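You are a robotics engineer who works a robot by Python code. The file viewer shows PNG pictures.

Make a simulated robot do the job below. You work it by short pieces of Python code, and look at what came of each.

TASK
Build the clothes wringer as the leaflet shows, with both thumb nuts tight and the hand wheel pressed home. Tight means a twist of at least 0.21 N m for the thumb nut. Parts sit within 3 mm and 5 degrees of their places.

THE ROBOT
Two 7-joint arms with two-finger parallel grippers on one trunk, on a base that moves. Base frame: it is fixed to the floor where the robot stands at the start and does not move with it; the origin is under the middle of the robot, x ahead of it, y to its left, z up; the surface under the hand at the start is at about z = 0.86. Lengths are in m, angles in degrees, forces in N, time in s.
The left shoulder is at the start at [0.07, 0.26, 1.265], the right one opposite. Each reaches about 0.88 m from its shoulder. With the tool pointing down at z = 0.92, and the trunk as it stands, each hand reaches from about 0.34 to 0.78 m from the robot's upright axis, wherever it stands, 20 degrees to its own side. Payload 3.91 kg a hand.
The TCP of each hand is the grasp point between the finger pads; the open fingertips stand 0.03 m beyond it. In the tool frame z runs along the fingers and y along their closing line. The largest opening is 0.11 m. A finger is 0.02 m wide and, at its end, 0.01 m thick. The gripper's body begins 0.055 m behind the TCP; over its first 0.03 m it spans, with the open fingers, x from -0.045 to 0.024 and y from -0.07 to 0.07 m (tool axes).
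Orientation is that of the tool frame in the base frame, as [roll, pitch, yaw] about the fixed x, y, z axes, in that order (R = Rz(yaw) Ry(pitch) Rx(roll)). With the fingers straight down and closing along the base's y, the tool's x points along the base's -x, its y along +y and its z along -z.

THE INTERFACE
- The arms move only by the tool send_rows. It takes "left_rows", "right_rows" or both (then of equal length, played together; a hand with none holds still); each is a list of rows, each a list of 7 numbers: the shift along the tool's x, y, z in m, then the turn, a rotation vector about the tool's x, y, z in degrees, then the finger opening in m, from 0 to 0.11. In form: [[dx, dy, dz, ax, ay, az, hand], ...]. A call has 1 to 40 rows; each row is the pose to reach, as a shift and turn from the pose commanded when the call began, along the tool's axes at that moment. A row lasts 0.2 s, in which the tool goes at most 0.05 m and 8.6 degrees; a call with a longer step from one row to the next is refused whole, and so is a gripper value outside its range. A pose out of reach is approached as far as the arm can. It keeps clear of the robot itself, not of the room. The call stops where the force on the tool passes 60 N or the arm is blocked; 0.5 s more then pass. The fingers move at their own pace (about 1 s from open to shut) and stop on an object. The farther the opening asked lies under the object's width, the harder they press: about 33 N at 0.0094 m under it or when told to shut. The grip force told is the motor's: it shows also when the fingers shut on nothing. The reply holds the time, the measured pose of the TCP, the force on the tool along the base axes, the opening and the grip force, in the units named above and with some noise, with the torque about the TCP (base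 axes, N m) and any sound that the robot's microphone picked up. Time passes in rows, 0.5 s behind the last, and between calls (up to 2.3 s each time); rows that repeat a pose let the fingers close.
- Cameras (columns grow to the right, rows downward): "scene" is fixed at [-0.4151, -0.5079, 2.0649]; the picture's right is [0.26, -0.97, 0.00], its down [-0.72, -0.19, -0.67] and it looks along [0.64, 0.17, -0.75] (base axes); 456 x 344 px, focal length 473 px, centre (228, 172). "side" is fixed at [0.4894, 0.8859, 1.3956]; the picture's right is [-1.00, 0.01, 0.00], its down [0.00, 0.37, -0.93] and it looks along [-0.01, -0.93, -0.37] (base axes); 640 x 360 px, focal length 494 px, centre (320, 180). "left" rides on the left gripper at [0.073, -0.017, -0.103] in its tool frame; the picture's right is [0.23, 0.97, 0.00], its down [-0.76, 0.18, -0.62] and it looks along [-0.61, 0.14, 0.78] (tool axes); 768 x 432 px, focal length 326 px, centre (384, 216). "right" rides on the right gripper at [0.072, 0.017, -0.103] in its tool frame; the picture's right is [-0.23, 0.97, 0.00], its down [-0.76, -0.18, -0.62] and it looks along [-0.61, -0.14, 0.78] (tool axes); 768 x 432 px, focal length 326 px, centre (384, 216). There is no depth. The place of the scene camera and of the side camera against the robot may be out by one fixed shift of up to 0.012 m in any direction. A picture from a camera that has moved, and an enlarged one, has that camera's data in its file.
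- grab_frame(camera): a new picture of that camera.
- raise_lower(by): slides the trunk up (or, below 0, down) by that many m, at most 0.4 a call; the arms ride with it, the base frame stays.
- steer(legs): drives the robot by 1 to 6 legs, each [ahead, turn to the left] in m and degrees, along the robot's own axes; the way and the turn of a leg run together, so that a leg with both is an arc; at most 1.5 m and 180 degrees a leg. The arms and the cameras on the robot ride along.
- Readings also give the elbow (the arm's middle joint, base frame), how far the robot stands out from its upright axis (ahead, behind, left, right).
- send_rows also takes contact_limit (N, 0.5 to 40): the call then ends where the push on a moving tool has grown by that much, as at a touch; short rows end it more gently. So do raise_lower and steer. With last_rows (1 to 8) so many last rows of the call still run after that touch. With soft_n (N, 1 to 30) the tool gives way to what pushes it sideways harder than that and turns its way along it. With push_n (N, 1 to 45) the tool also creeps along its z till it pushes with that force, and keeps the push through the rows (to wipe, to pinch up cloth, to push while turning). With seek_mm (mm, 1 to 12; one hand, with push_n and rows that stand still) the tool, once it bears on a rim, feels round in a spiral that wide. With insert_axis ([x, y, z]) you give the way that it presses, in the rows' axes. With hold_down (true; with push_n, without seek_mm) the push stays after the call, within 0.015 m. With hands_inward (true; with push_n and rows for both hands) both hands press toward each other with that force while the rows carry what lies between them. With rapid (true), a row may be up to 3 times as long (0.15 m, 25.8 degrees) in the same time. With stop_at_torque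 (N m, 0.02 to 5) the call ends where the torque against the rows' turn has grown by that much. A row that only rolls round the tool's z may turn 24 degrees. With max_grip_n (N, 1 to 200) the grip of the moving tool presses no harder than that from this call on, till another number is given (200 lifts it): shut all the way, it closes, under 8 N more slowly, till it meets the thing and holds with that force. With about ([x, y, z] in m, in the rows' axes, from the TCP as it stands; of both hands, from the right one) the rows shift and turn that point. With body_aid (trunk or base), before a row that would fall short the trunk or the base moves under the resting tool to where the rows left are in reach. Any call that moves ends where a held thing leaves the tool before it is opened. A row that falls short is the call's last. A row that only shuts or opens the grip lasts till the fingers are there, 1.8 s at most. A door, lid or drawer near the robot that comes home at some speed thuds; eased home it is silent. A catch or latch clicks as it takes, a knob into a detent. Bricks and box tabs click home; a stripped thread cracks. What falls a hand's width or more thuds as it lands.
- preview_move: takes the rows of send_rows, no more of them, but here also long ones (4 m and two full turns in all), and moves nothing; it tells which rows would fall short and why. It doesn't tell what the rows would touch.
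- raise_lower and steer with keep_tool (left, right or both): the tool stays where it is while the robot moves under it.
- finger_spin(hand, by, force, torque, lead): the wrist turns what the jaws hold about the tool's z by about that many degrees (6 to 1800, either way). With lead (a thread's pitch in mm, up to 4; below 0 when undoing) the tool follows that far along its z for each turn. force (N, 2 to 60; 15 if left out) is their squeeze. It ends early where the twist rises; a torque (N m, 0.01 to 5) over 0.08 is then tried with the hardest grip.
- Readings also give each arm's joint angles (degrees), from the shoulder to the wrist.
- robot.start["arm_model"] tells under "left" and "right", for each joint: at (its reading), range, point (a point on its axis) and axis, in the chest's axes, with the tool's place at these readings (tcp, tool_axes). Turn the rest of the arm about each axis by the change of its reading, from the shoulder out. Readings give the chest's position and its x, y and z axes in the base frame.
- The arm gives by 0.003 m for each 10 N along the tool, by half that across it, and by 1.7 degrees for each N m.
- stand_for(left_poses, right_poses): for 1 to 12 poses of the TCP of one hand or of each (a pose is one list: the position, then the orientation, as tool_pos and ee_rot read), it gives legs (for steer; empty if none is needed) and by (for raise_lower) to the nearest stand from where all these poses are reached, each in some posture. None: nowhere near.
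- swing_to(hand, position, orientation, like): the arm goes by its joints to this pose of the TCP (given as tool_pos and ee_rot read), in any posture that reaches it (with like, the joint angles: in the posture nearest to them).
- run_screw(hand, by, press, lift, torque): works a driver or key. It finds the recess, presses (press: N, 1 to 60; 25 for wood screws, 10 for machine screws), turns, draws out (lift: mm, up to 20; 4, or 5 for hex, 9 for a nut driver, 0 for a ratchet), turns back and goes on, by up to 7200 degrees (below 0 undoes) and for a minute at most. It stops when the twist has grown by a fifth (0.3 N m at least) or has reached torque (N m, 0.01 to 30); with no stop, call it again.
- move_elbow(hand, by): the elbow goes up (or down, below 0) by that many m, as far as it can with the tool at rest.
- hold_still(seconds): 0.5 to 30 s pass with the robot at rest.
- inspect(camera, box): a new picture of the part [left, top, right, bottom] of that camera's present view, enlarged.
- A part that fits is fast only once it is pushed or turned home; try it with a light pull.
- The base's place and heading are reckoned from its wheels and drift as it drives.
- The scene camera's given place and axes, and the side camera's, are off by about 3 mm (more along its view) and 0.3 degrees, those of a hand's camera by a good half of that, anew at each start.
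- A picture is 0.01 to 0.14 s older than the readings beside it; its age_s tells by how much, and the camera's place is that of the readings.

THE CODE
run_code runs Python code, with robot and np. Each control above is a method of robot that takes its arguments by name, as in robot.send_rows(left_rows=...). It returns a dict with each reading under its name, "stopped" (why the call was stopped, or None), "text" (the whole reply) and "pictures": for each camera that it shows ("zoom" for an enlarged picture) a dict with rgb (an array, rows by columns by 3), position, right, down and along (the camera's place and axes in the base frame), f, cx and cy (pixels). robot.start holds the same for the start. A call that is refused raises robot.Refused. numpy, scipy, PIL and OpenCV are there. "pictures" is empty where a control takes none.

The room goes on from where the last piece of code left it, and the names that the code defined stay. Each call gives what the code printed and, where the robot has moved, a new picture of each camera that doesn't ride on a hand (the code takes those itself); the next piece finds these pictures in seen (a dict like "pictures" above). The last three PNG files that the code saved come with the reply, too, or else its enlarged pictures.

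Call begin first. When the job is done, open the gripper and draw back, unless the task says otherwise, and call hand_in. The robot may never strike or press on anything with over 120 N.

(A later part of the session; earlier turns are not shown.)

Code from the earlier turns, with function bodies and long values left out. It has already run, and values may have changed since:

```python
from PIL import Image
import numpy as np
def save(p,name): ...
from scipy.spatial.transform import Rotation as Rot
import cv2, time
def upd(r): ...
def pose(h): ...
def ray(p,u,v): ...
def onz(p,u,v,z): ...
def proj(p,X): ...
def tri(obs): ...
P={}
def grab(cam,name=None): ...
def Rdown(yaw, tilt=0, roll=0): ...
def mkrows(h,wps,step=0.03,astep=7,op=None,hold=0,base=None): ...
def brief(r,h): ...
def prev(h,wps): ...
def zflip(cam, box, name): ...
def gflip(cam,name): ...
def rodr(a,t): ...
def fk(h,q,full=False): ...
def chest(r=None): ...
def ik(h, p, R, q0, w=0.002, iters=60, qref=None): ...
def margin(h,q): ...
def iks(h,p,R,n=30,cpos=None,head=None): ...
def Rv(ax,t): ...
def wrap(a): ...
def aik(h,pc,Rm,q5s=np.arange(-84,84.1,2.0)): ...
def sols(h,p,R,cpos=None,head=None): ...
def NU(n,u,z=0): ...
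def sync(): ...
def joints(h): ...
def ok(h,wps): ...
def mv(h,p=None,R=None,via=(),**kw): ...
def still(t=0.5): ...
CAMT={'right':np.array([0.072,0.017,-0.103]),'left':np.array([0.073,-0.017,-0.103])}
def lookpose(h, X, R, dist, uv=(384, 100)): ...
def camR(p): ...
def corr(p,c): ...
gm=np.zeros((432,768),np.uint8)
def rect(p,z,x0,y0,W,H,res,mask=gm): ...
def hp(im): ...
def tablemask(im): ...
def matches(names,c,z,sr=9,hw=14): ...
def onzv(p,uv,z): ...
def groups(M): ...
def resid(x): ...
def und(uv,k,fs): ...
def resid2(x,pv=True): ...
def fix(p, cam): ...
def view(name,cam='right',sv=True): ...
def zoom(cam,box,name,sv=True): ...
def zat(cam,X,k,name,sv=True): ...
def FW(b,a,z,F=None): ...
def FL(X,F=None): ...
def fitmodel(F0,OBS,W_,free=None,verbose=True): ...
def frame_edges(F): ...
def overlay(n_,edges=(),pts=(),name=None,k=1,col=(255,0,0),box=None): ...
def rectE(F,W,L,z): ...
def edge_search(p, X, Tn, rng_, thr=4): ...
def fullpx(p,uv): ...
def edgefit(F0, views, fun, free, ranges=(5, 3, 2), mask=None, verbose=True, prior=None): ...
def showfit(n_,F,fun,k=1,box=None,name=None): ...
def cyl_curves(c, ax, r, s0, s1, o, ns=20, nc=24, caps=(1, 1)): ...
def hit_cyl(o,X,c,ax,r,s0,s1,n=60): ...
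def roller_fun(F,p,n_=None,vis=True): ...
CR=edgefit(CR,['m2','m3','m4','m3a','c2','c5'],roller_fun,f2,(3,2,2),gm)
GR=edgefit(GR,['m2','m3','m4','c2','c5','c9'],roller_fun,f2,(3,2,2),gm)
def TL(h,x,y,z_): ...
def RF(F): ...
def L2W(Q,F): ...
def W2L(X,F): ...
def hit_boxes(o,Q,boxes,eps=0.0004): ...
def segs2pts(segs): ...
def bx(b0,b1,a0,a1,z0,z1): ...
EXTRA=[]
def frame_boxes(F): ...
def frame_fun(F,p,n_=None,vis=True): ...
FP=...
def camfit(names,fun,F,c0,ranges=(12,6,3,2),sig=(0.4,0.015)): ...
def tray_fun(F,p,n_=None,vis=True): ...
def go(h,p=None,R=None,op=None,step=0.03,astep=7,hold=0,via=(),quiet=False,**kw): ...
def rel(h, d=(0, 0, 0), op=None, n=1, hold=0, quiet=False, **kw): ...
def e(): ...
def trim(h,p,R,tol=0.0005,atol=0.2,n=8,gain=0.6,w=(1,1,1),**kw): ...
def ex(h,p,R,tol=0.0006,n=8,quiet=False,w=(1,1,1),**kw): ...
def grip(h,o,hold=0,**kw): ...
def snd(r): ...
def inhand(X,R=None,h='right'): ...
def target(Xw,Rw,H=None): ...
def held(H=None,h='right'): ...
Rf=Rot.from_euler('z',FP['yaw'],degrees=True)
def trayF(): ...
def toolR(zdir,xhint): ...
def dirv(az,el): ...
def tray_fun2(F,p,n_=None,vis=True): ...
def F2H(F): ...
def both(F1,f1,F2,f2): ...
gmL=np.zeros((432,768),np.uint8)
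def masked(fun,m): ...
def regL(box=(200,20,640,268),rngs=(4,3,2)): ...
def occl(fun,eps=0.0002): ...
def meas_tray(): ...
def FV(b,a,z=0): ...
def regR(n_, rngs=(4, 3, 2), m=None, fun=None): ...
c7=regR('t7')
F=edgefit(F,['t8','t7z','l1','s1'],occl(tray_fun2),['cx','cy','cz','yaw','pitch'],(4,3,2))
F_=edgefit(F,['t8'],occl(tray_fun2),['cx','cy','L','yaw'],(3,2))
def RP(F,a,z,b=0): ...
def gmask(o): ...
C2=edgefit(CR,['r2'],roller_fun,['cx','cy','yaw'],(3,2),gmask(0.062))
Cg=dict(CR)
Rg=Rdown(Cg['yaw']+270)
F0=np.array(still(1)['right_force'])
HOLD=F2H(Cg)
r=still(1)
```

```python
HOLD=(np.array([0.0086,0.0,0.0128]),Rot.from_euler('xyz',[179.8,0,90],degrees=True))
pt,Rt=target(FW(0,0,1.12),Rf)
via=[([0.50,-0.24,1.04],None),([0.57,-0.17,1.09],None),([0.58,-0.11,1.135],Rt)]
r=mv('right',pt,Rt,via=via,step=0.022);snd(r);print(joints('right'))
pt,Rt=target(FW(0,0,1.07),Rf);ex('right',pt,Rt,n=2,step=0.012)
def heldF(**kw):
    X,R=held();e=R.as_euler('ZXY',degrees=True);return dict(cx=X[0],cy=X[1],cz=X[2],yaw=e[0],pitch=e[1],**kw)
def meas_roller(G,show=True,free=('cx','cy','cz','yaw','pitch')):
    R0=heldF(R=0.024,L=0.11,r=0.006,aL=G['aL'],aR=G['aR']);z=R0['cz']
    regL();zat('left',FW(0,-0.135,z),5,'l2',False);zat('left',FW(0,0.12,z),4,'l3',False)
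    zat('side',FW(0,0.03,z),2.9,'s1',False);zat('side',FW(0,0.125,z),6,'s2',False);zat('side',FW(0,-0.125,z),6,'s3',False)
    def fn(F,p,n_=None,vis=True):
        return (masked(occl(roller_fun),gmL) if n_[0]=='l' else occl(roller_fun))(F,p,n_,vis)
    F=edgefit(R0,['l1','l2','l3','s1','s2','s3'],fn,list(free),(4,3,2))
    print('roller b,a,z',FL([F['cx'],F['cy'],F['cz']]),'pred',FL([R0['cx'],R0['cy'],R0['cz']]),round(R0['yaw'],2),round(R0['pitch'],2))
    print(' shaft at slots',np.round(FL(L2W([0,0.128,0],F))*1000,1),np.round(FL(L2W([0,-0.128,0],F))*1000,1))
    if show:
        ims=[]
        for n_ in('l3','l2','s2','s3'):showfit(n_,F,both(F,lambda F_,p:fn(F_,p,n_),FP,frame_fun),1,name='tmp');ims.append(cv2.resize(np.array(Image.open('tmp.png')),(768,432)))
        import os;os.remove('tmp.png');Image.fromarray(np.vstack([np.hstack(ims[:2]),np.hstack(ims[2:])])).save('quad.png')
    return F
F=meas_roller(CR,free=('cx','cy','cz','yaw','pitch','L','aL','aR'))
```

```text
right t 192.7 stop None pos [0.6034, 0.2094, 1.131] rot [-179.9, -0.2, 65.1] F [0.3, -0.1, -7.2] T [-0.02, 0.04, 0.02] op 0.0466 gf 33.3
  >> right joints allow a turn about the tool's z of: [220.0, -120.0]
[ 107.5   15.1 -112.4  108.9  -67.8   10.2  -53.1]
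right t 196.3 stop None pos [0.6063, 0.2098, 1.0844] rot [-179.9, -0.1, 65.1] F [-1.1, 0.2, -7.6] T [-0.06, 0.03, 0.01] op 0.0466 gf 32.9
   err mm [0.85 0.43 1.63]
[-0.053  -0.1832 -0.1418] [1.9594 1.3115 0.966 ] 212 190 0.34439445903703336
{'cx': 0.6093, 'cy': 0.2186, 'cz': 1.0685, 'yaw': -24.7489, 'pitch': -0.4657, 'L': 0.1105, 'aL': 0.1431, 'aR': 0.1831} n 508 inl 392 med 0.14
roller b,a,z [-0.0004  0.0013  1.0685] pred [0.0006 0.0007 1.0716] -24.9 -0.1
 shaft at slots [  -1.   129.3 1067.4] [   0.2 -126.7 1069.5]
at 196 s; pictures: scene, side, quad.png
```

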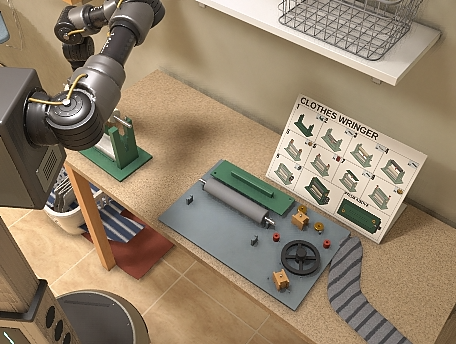

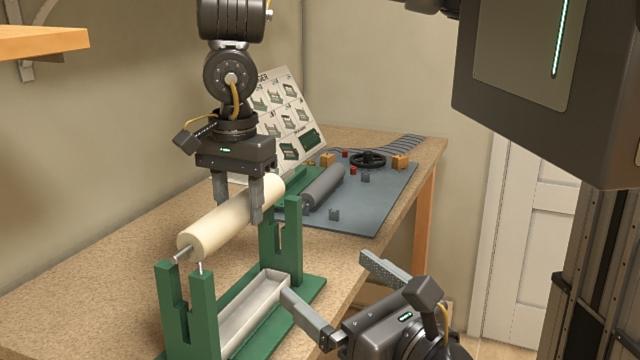

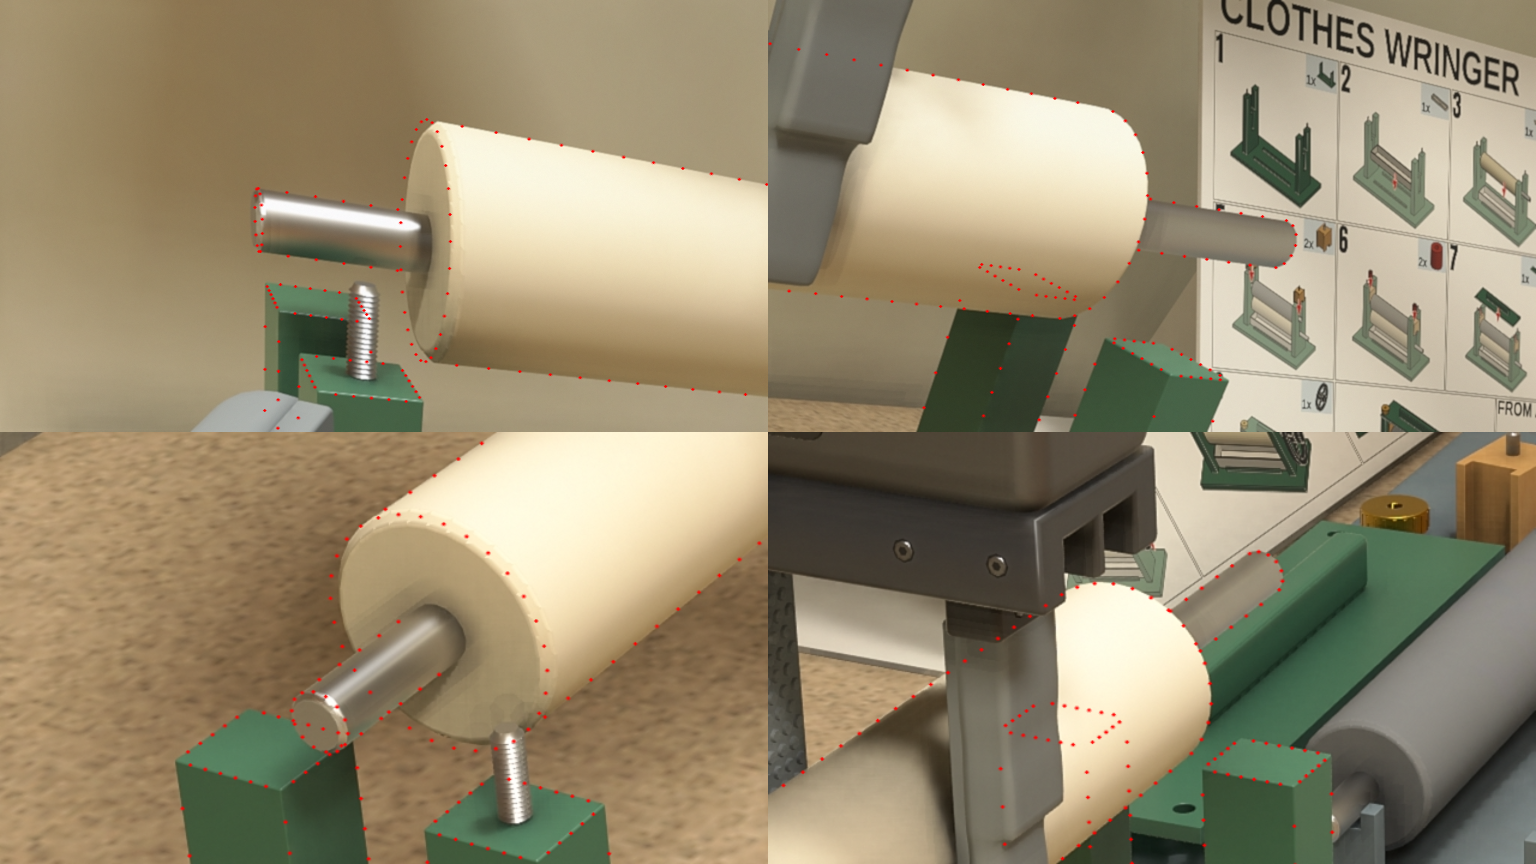

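```python
CR.update(aL=0.1438,aR=0.1824)
F['cx'],F['cy']=FW(*FL([F['cx'],F['cy'],0])-[0,0.0007,0])[:2]
HOLD=F2H(F)
pt,Rt=target(FW(0,0,0.997),Rf);r=ex('right',pt,Rt,n=5,step=0.01,contact_limit=4);print(joints('right'))
F=meas_roller(CR)
```

```text
right t 202.3 stop None pos [0.606, 0.2092, 1.0132] rot [-179.8, -0.4, 64.8] F [0.3, 0.6, -8.0] T [-0.04, 0.01, -0.02] op 0.0466 gf 33.2
   err mm [-0.3   0.23  0.35]
[  94.6   13.3 -118.6  102.   -61.7   -1.2  -57.9]
[ 0.039  -0.0866 -0.0976] [1.3504 1.6922 1.1742] 202 180 0.2978375560039074
{'cx': 0.609, 'cy': 0.2168, 'cz': 0.9954, 'yaw': -25.0702, 'pitch': -0.1503} n 335 inl 277 med 0.23
roller b,a,z [ 0.0001 -0.0004  0.9954] pred [-0.0004  0.      0.9973] -25.05 -0.17
 shaft at slots [  0.2 127.6 995.1] [  -0.1 -128.4  995.7]
at 202 s; pictures: scene, side, quad.png
```

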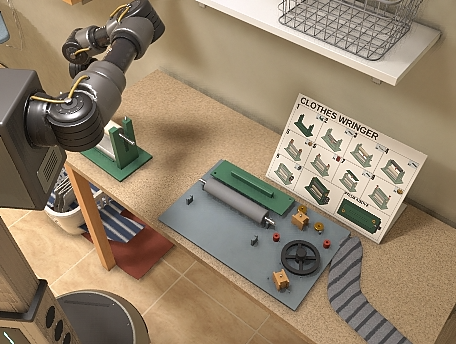

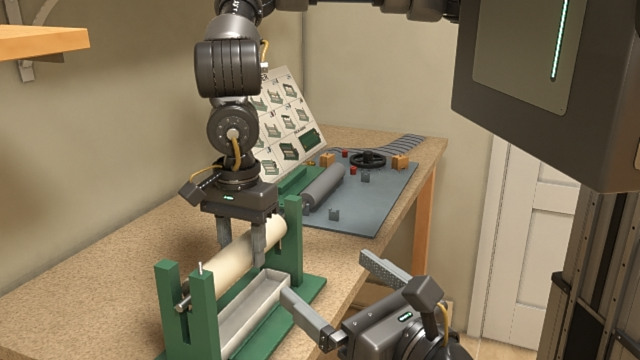

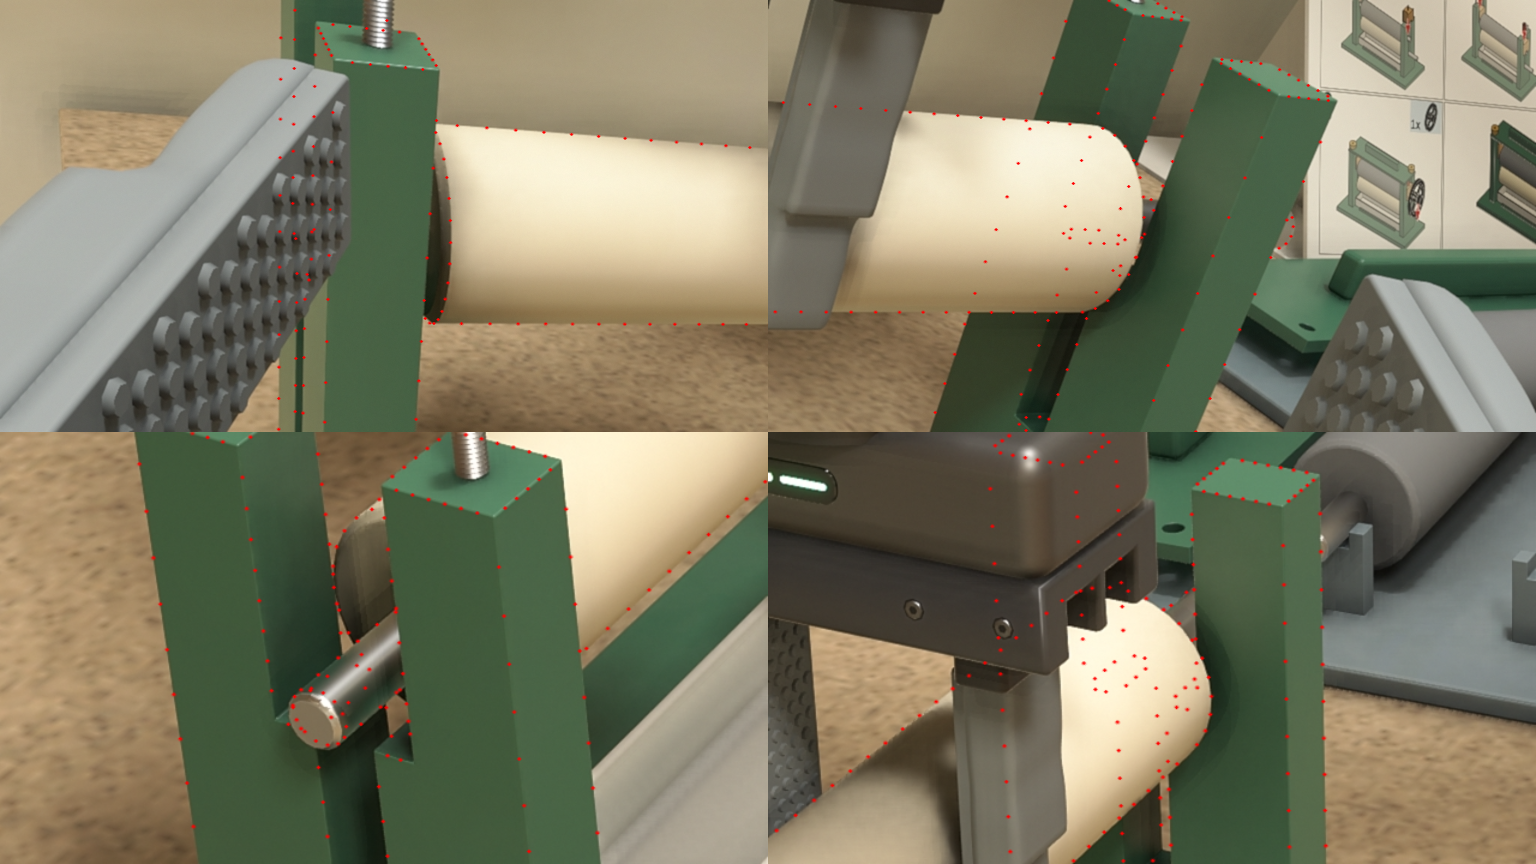

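```python
HOLD=F2H(F)
r=rel('right',(0,0,-0.02),n=10,contact_limit=6);print(held()[0])
if not r['stopped']:r=rel('right',(0,0,-0.032),n=10,contact_limit=6);print(held()[0])
r=still(1);print(r['right_force'],r['right_ft_torque'])
F=meas_roller(CR)
```

```text
right t 204.6 stop None pos [0.6055, 0.2087, 0.9916] rot [179.9, -0.6, 64.9] F [-0.7, 0.3, -6.8] T [-0.02, -0.02, 0.06] op 0.0466 gf 32.9
[0.6086 0.2163 0.9738]
right t 207.2 stop None pos [0.6066, 0.2088, 0.9595] rot [179.9, -0.6, 64.9] F [-0.2, -0.2, -6.6] T [-0.02, 0.04, -0.02] op 0.0466 gf 32.7
[0.6097 0.2164 0.9417]
[0.7, 0.9, -7.8] [-0.03, 0.04, 0.03]
[ 0.0442 -0.0629 -0.0954] [1.1892 1.74   1.2747] 205 187 0.31347397632784674
{'cx': 0.6096, 'cy': 0.2175, 'cz': 0.9436, 'yaw': -24.7997, 'pitch': 0.2402} n 317 inl 276 med 0.14
roller b,a,z [0.0003 0.0004 0.9436] pred [ 0.0009 -0.0003  0.9421] -24.97 0.05
 shaft at slots [ -0.1 128.4 944.1] [   0.7 -127.6  943.1]
at 208 s; pictures: scene, side, quad.png
```

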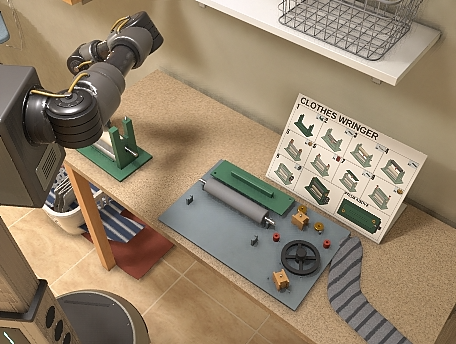

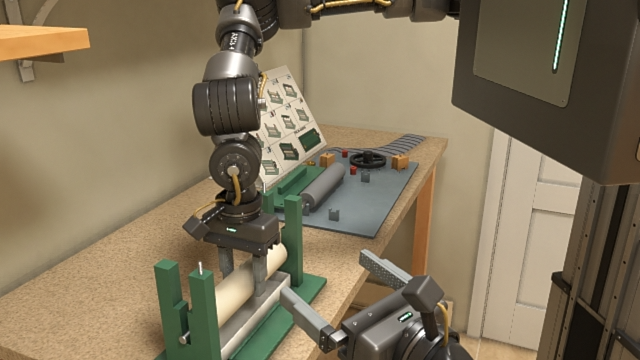

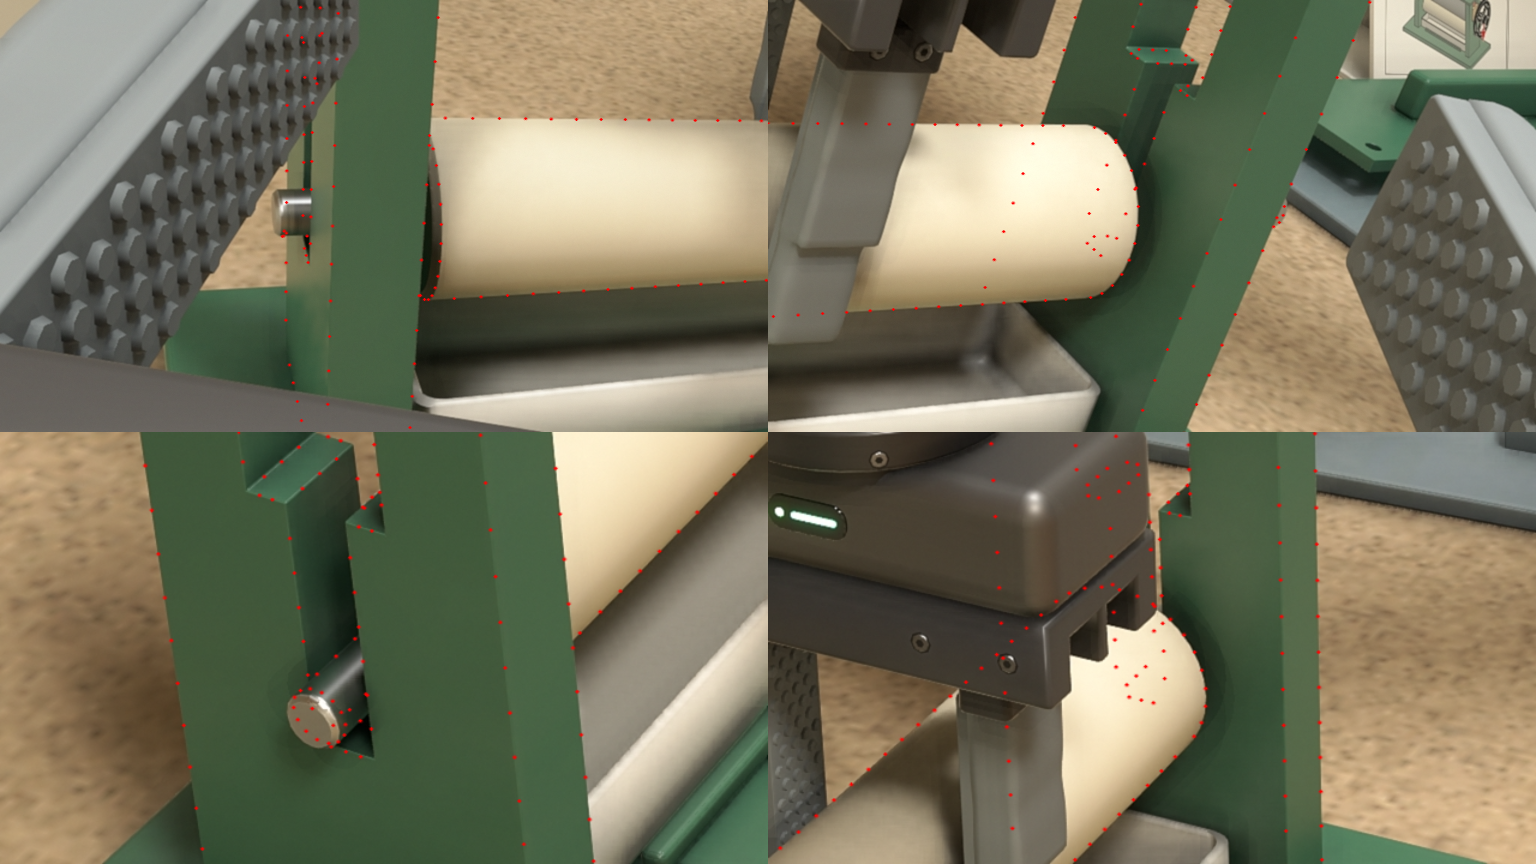

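```python
HOLD=F2H(F)
r=rel('right',FV(0,-0.0005,-0.012),n=12,contact_limit=6);print(FL(held()[0]),still(1)['right_force'])
F=meas_roller(CR,False)
```

```text
right t 210.5 stop stopped in row 9 (right hand): the force on the tool changed by as much as was asked; the commanded pose now lies on the row's line, as far along as the tool got pos [0.6059, 0.2082, 0.9556] rot [179.9, -0.6, 64.9] F [0.5, 0.1, -7.7] T [-0.06, 0.02, 0.0] op 0.0466 gf 32.8
[-0.0001 -0.0005  0.9393] [0.4, 0.9, -5.7]
[ 0.0522 -0.1065 -0.1031] [1.5048 1.7513 1.1977] 204 184 0.30911887147866457
{'cx': 0.6095, 'cy': 0.2169, 'cz': 0.9382, 'yaw': -24.9061, 'pitch': 0.0934} n 320 inl 277 med 0.17
roller b,a,z [ 0.0005 -0.0001  0.9382] pred [-0.0001 -0.0005  0.9393] -24.8 0.34
 shaft at slots [  0.3 127.9 938.4] [   0.7 -128.1  938. ]
at 211 s; pictures: scene, side, 392_zoom.png, 394_zoom.png, 396_zoom.png
```

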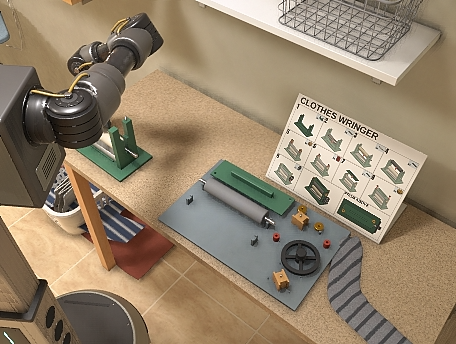

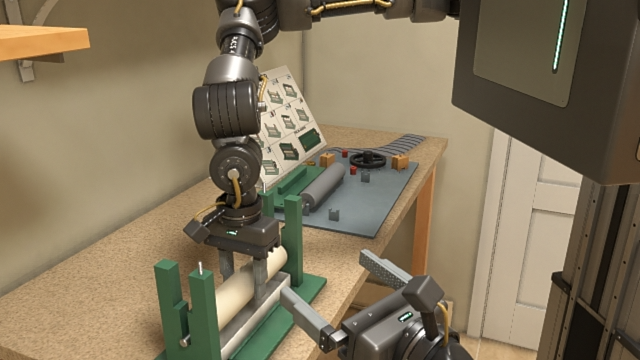

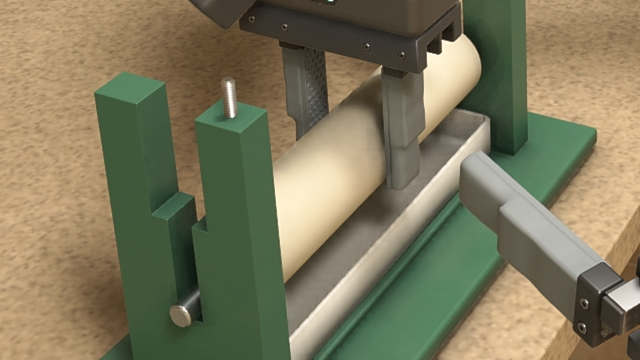

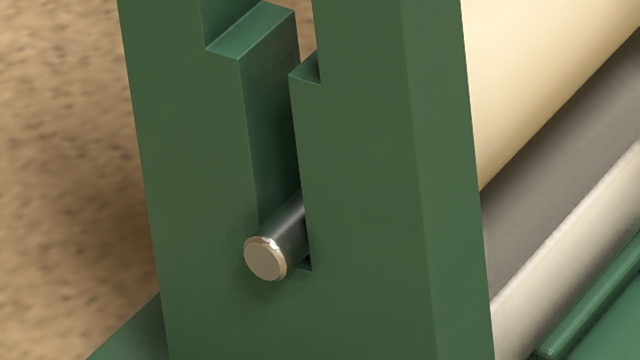

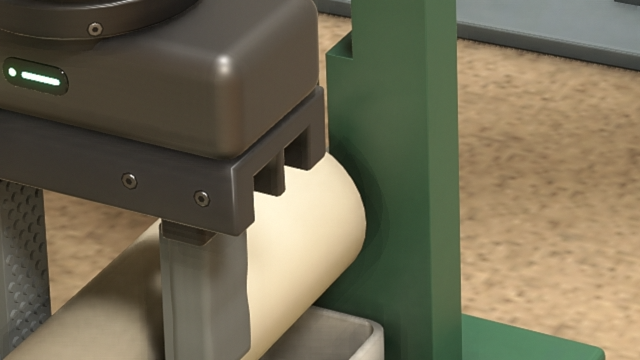

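```python
r=rel('right',(0,0,-0.0012),n=2)
r=grip('right',0.066,hold=2);snd(r)
r=rel('right',(0,0,0.06),n=6,contact_limit=6)
r=rel('right',(0,0,0.10),n=5)
r=mv('right',FW(0.01,-0.02,1.13),Rdown(155),op=0.11);still()
zoom('right',[130,0,640,287],'t8',False)
EXTRA.append(bx(-0.02,0.02,-0.11,0.11,0.917,0.957))
c=regR('t8')
LR=dict(cx=FP['cx'],cy=FP['cy'],cz=0.9373,yaw=-25,pitch=0,R=0.024,L=0.1095,r=0.006,aL=0.1438,aR=0.1824)
EX2=EXTRA.pop()
regL();zat('side',FW(0,0.03,0.94),2.9,'s1',False)
F=edgefit(LR,['t8','l1','s1'],occl(roller_fun),['cx','cy','cz','yaw','pitch'],(3,2));print(FL([F['cx'],F['cy'],F['cz']]))
showfit('t8',F,occl(roller_fun),1.5);EXTRA.append(EX2);LR=F
```

```text
right t 212.2 stop None pos [0.6059, 0.2085, 0.9556] rot [179.8, -0.6, 64.9] F [0.3, -0.6, -3.2] T [-0.09, 0.02, 0.04] op 0.0466 gf 32.9
right t 213.5 stop None pos [0.6059, 0.2098, 0.9545] rot [179.9, -0.7, 64.9] F [0.7, -0.4, -0.3] T [0.01, 0.01, 0.0] op 0.0656 gf 0.1
  >> right joints allow a turn about the tool's z of: [240.0, -120.0]
right t 217.1 stop None pos [0.6058, 0.2084, 1.0148] rot [179.9, -0.6, 64.9] F [-0.1, 0.6, -0.4] T [-0.01, -0.03, -0.03] op 0.0656 gf 0.0
right t 218.6 stop None pos [0.6058, 0.2085, 1.114] rot [179.9, -0.7, 64.9] F [0.2, 0.6, 0.2] T [-0.04, 0.0, 0.0] op 0.0656 gf 0.1
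right t 221.7 stop None pos [0.6097, 0.1955, 1.1282] rot [180.0, 0.3, -25.4] F [-0.1, -0.4, -0.2] T [0.0, 0.0, 0.0] op 0.1098 gf 0.1
[-0.001   0.092   0.0777] [-1.3177 -0.5883  0.3294] 219 207 0.27955381822550585
[ 0.0149 -0.0725 -0.1009] [1.307  1.5219 1.2336] 203 179 0.3267531180201012
{'cx': 0.61, 'cy': 0.2176, 'cz': 0.9382, 'yaw': -25.0259, 'pitch': 0.0193} n 280 inl 258 med 0.18
[0.0006 0.0008 0.9382]
at 222 s; pictures: scene, side, t8o.png
```

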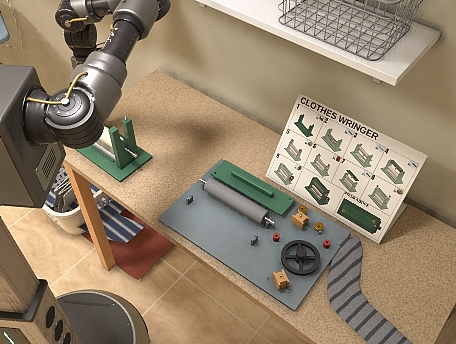

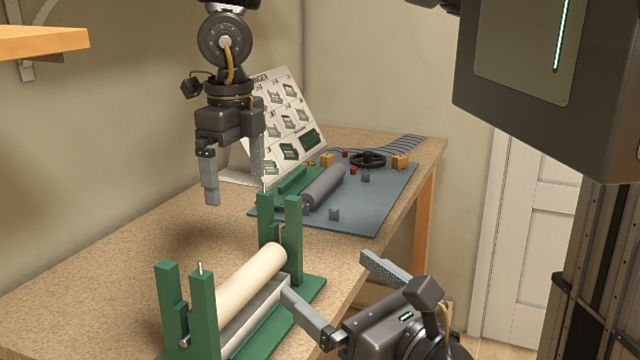

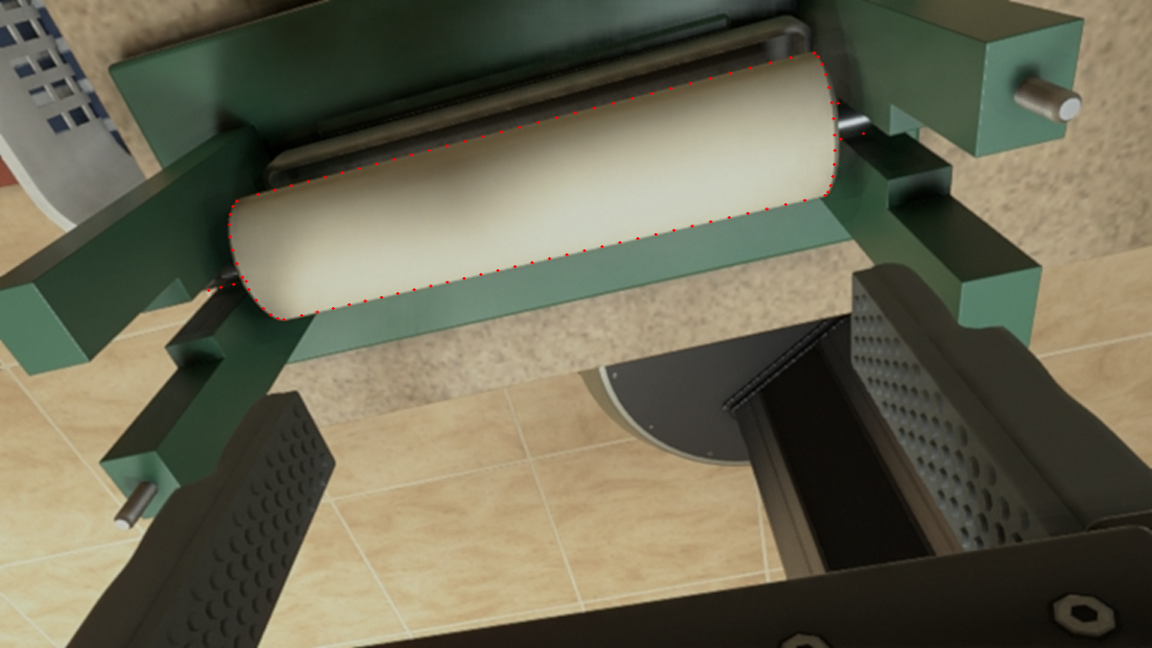

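```python
r=mv('right',RP(GR,-0.02,1.06,0.04),Rdown(157.4),via=[([0.58,-0.05,1.13],None),([0.55,-0.17,1.06],None)]);still()
view('r1')
r=mv('right',RP(GR,0.0,1.02),Rdown(GR['yaw']+270),op=0.062);still();print(joints('right'))
view('r2')
G1=edgefit(GR,['r1'],roller_fun,['cx','cy','yaw'],(3,2),gm)
G2=edgefit(GR,['r2'],roller_fun,['cx','cy','yaw'],(3,2),gmask(0.062))
```

```text
right t 226.7 stop None pos [0.4989, -0.3332, 1.0611] rot [-179.9, -0.3, -22.3] F [-0.8, -0.4, -0.2] T [-0.02, 0.01, 0.01] op 0.1098 gf 0.0
right t 230.2 stop None pos [0.4678, -0.2995, 1.0205] rot [-179.9, 0.1, 67.6] F [0.8, -0.3, 0.5] T [-0.03, -0.01, 0.0] op 0.0623 gf 0.0
[  94.4   96.9 -118.   112.   -68.2   -9.1 -134.5]
{'cx': 0.4691, 'cy': -0.2986, 'yaw': -22.5875} n 80 inl 64 med 0.12
{'cx': 0.4682, 'cy': -0.2991, 'yaw': -22.5983} n 68 inl 63 med 0.22
at 231 s; pictures: scene, side, r1.png, r2.png
```

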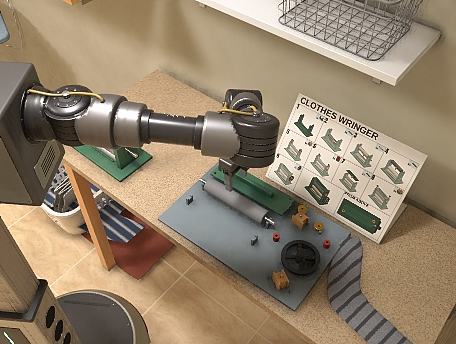

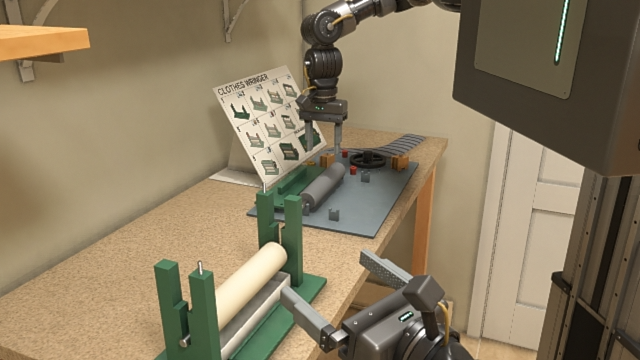

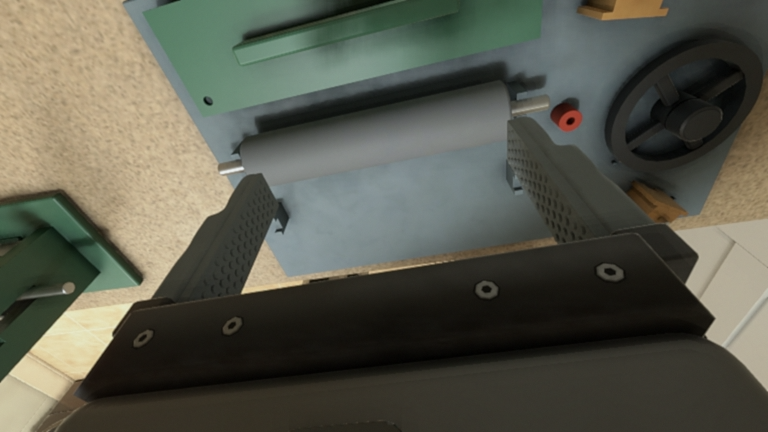

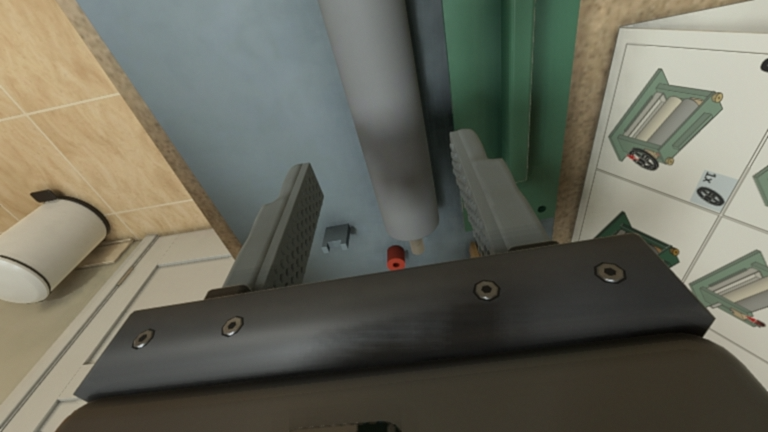

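```python
hA=tri([(P['r1'],208.5,101),(P['m2'],157,65),(P['c2'],436,189.5),(P['c9'],276,72.5)]);print(hA,FL(hA[0],GR))
cA=tri([(P['r1'],203,115.5),(P['m2'],154,83),(P['c2'],426,181),(P['c9'],291,70)]);print(cA,FL(cA[0],GR))
print(FL(onz(P['r1'],541,40,hA[0][2]),GR),FL(onz(P['r1'],144,13,hA[0][2]),GR),FL(onz(P['r2'],541,209,hA[0][2]),GR))
```

```text
(array([ 0.5714, -0.2023,  0.8892]), [0.0005, 0.0005, 0.0007, 0.0006]) [0.0582 0.1287 0.8892]
(array([ 0.5664, -0.1874,  0.8871]), [0.0003, 0.0011, 0.0017, 0.0016]) [0.0478 0.1406 0.8871]
[ 0.0448 -0.1404  0.8892] [0.1255 0.1393 0.8892] [ 0.1142 -0.1301  0.8892]
at 231 s; pictures: none, as the robot has not moved
```

```python
Gg=dict(GR);Gg.update(cx=0.4686,cy=-0.2989,yaw=-22.6)
Rg=Rdown(Gg['yaw']+270)
ex('right',RP(Gg,0.0,0.965),Rg,n=2,op=0.06)
r=ex('right',RP(Gg,0.0,0.916),Rg,contact_limit=6,step=0.01,n=3);assert not r['stopped']
r=grip('right',0.0,hold=1,max_grip_n=45);snd(r)
HOLD=F2H(Gg);print(HOLD[0],HOLD[1].as_euler('xyz',degrees=True))
r=rel('right',(0,0,0.03),n=6,contact_limit=15);snd(r)
r=rel('right',(0,0,0.06),n=4);snd(r)
view('r3');
```

```text
right t 233.4 stop None pos [0.4687, -0.2998, 0.9655] rot [-179.9, 0.0, 66.9] F [1.0, -0.4, -0.9] T [0.0, -0.03, -0.01] op 0.0603 gf 0.1
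   err mm [ 0.1 -0.9  0.5]
right t 237.7 stop None pos [0.4693, -0.2993, 0.9149] rot [-179.8, -0.1, 67.4] F [-0.6, 0.9, 0.0] T [0.01, -0.03, -0.02] op 0.0603 gf 0.1
   err mm [ 0.7 -0.4 -1.1]
right t 238.7 stop None pos [0.4691, -0.2993, 0.9148] rot [-179.8, -0.1, 67.4] F [-0.3, 1.1, 0.6] T [0.01, 0.02, -0.01] op 0.047 gf 32.7
  >> right joints allow a turn about the tool's z of: [310.0, -30.0]
[ 0.0002 -0.0006  0.0147] [179.9   0.2  90. ]
right t 241.0 stop None pos [0.4693, -0.298, 0.9451] rot [-179.8, -0.1, 67.4] F [-0.2, 0.1, -7.6] T [-0.02, 0.03, 0.0] op 0.047 gf 33.1
  >> right joints allow a turn about the tool's z of: [300.0, -30.0]
right t 242.3 stop None pos [0.4676, -0.2992, 1.006] rot [-179.8, -0.1, 67.4] F [0.1, 0.3, -6.8] T [0.0, 0.04, -0.01] op 0.047 gf 33.0
  >> right joints allow a turn about the tool's z of: [300.0, -30.0]
at 242 s; pictures: scene, side, r3.png
```

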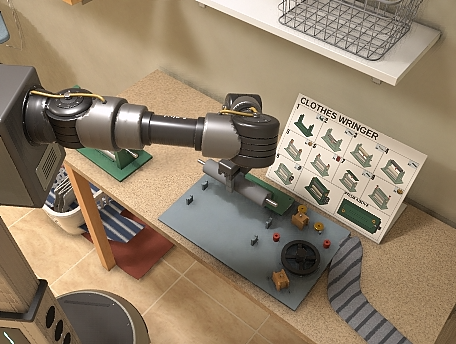

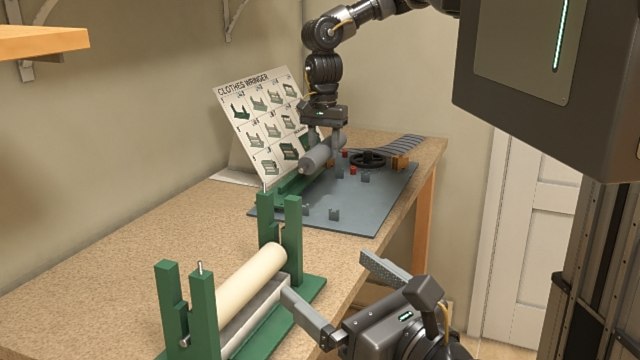

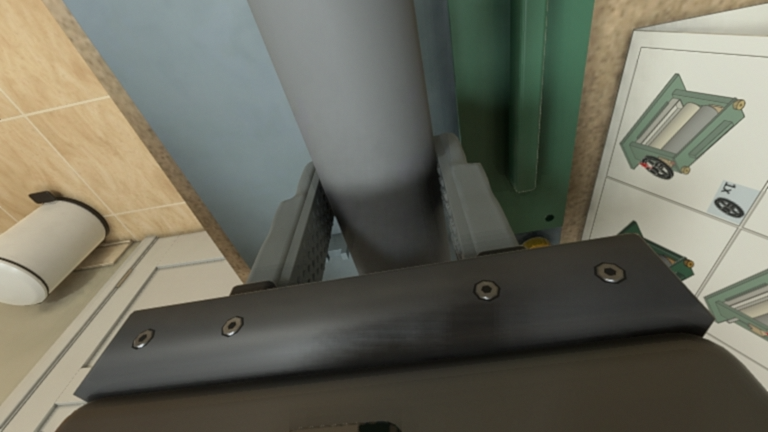

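```python
HOLD=(np.array([0.0002,0.0,0.0147]),Rot.from_euler('xyz',[179.9,0,90],degrees=True))
pt,Rt=target(FW(0,0,1.12),Rf)
via=[([0.52,-0.23,1.045],None),([0.57,-0.17,1.09],None),([0.58,-0.11,1.135],Rt)]
r=mv('right',pt,Rt,via=via,step=0.022);snd(r);print(joints('right'))
pt,Rt=target(FW(0,0,1.07),Rf);ex('right',pt,Rt,n=2,step=0.012)
GR.update(aL=0.1438,aR=0.1438)
F=meas_roller(GR,False);HOLD=F2H(F)
pt,Rt=target(FW(0,0,0.998),Rf);r=ex('right',pt,Rt,n=5,step=0.01,contact_limit=4);print(joints('right'))
F=meas_roller(GR)
```

```text
right t 248.8 stop None pos [0.6098, 0.2186, 1.1325] rot [179.9, -0.1, 65.4] F [0.7, -1.3, -6.6] T [0.04, -0.01, 0.0] op 0.047 gf 33.5
  >> right joints allow a turn about the tool's z of: [230.0, -120.0]
[ 104.7   14.3 -109.6  106.   -70.9    9.2  -54.9]
right t 251.9 stop None pos [0.6091, 0.2176, 1.0841] rot [180.0, 0.1, 65.3] F [-0.3, 0.1, -7.7] T [0.0, -0.01, 0.02] op 0.047 gf 33.3
   err mm [ 0.1  0.6 -0.6]
[-0.0742 -0.0995 -0.1177] [1.381  1.0303 1.2447] 176 155 0.3078000310618617
{'cx': 0.6093, 'cy': 0.2186, 'cz': 1.0678, 'yaw': -24.7707, 'pitch': -0.2317} n 485 inl 370 med 0.18
roller b,a,z [-0.0004  0.0013  1.0678] pred [-0.0002  0.0005  1.0694] -24.7 -0.2
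 shaft at slots [  -0.9  129.3 1067.3] [   0.1 -126.7 1068.3]
right t 258.5 stop None pos [0.608, 0.2166, 1.0131] rot [179.6, 0.1, 65.5] F [0.0, 1.0, -7.1] T [-0.01, 0.01, -0.03] op 0.047 gf 33.3
   err mm [-0.85  0.44 -1.22]
[  92.9   11.9 -117.7   99.4  -63.1   -1.6  -59.6]
[ 0.0165 -0.009  -0.0881] [0.7569 1.4612 1.2337] 181 160 0.2876252162185973
{'cx': 0.6085, 'cy': 0.2168, 'cz': 0.9971, 'yaw': -24.3805, 'pitch': -0.4136} n 343 inl 297 med 0.2
roller b,a,z [-0.0003 -0.0006  0.9971] pred [-0.0009 -0.      0.9968] -24.57 -0.23
 shaft at slots [ -1.7 127.4 996.2] [   1.1 -128.6  998. ]
at 259 s; pictures: scene, side, quad.png
```

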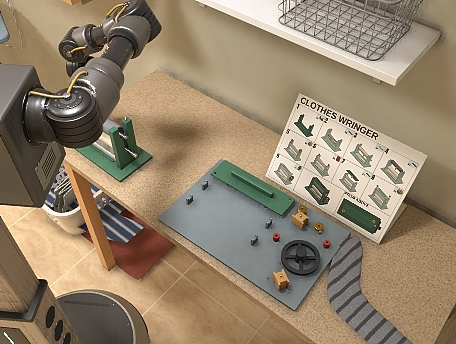

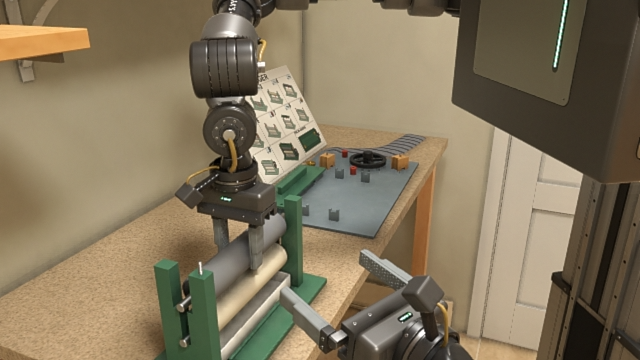

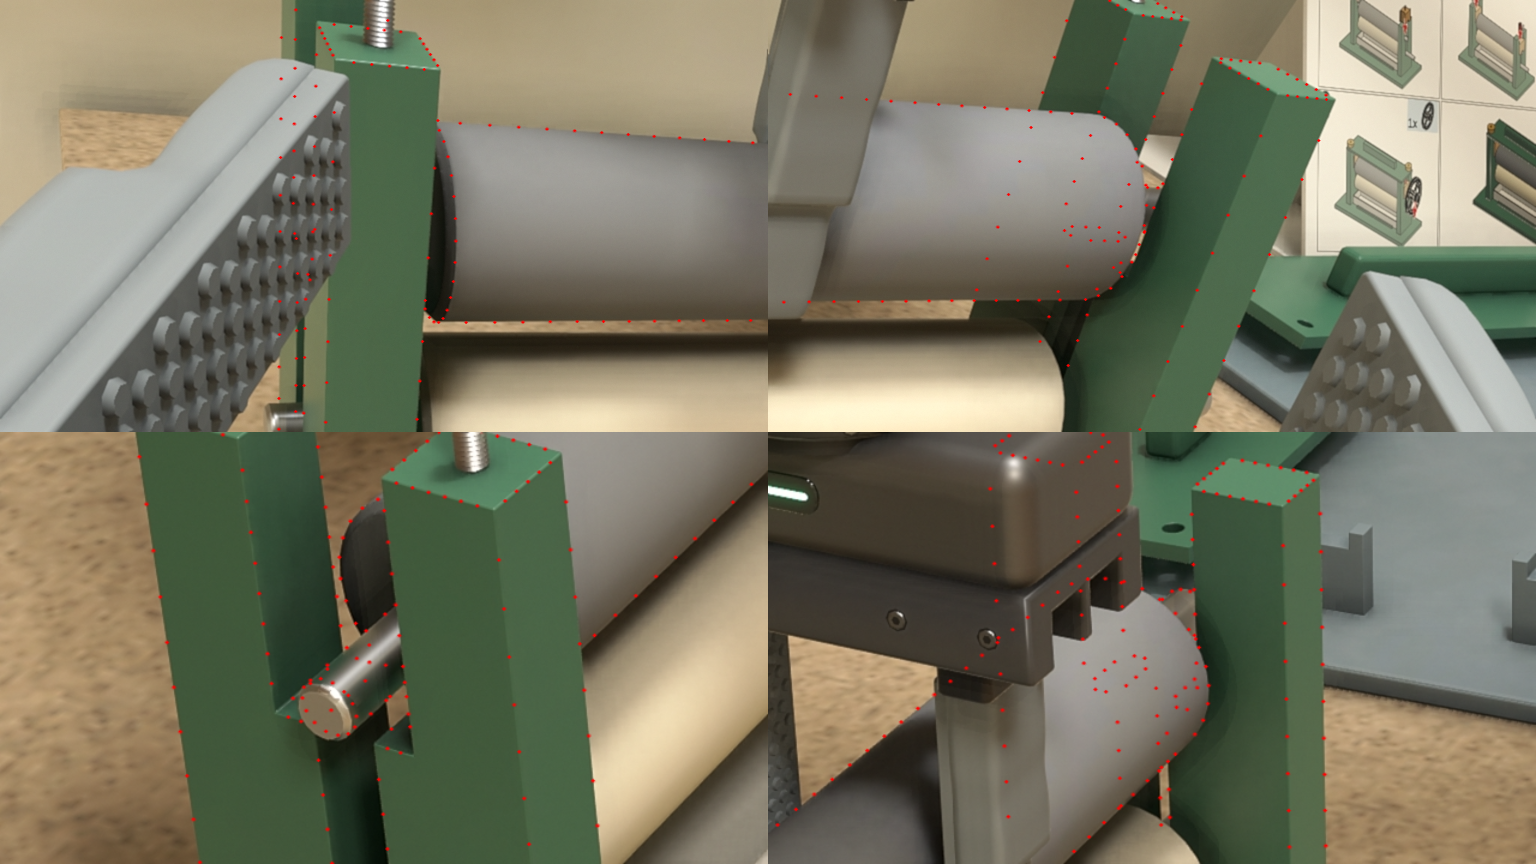

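```python
HOLD=F2H(F)
pt,Rt=target(FW(0,0,0.995),Rf);r=ex('right',pt,Rt,n=6,step=0.01,contact_limit=4)
F=meas_roller(GR,False)
```

```text
right t 262.7 stop None pos [0.6089, 0.2163, 1.0106] rot [179.8, -0.3, 64.8] F [0.2, 0.2, -7.7] T [-0.04, -0.01, -0.01] op 0.047 gf 33.4
   err mm [ 0.39 -0.63 -0.39]
[ 0.0117 -0.0013 -0.0845] [0.7269 1.4608 1.2631] 185 169 0.24111178364097843
{'cx': 0.6085, 'cy': 0.2178, 'cz': 0.9938, 'yaw': -25.0999, 'pitch': 0.2874} n 332 inl 269 med 0.22
roller b,a,z [-0.0008  0.0003  0.9938] pred [ 0.0006 -0.0004  0.9946] -25.08 -0.01
 shaft at slots [ -0.6 128.3 994.4] [  -1.1 -127.7  993.2]
at 263 s; pictures: scene, side, 483_zoom.png, 485_zoom.png, 487_zoom.png
```

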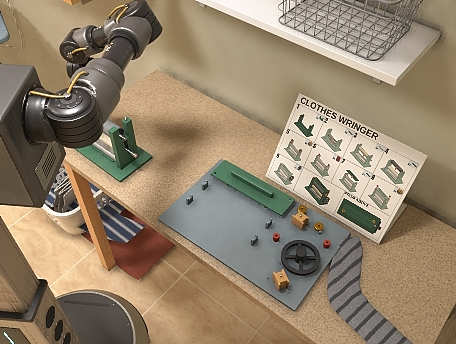

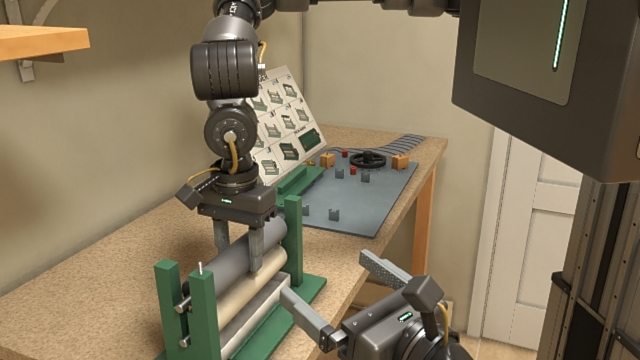

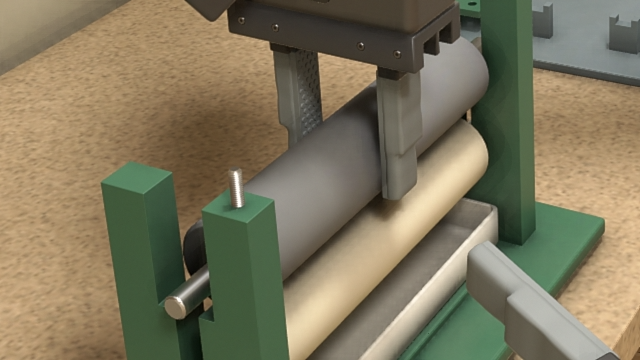

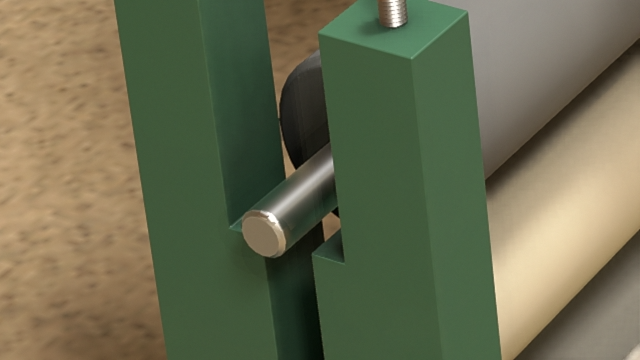

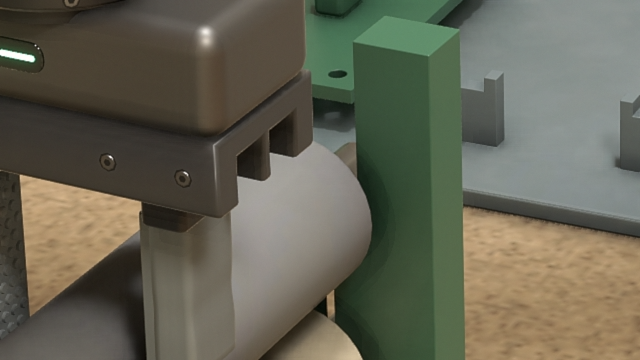

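```python
HOLD=F2H(F)
r=rel('right',FV(0.0005,0,-0.014),n=14,contact_limit=6);print(FL(held()[0]),still(1)['right_force'])
F=meas_roller(GR,True)
```

```text
right t 265.6 stop stopped in row 12 (right hand): the force on the tool changed by as much as was asked; the commanded pose now lies on the row's line, as far along as the tool got pos [0.6091, 0.2169, 1.0032] rot [179.8, -0.2, 65.1] F [2.0, 0.6, -4.5] T [-0.01, -0.02, 0.11] op 0.047 gf 33.1
[-0.0009  0.0009  0.9864] [1.3, 0.0, -4.8]
[-0.0582  0.0979 -0.1244] [0.7978 2.714  0.3759] 186 167 0.2927688415793146
{'cx': 0.6086, 'cy': 0.2177, 'cz': 0.9855, 'yaw': -24.7891, 'pitch': 0.1405} n 324 inl 268 med 0.15
roller b,a,z [-0.0006  0.0003  0.9855] pred [-0.0009  0.0009  0.9864] -24.8 0.19
 shaft at slots [ -1.1 128.3 985.8] [  -0.2 -127.7  985.2]
at 267 s; pictures: scene, side, quad.png
```

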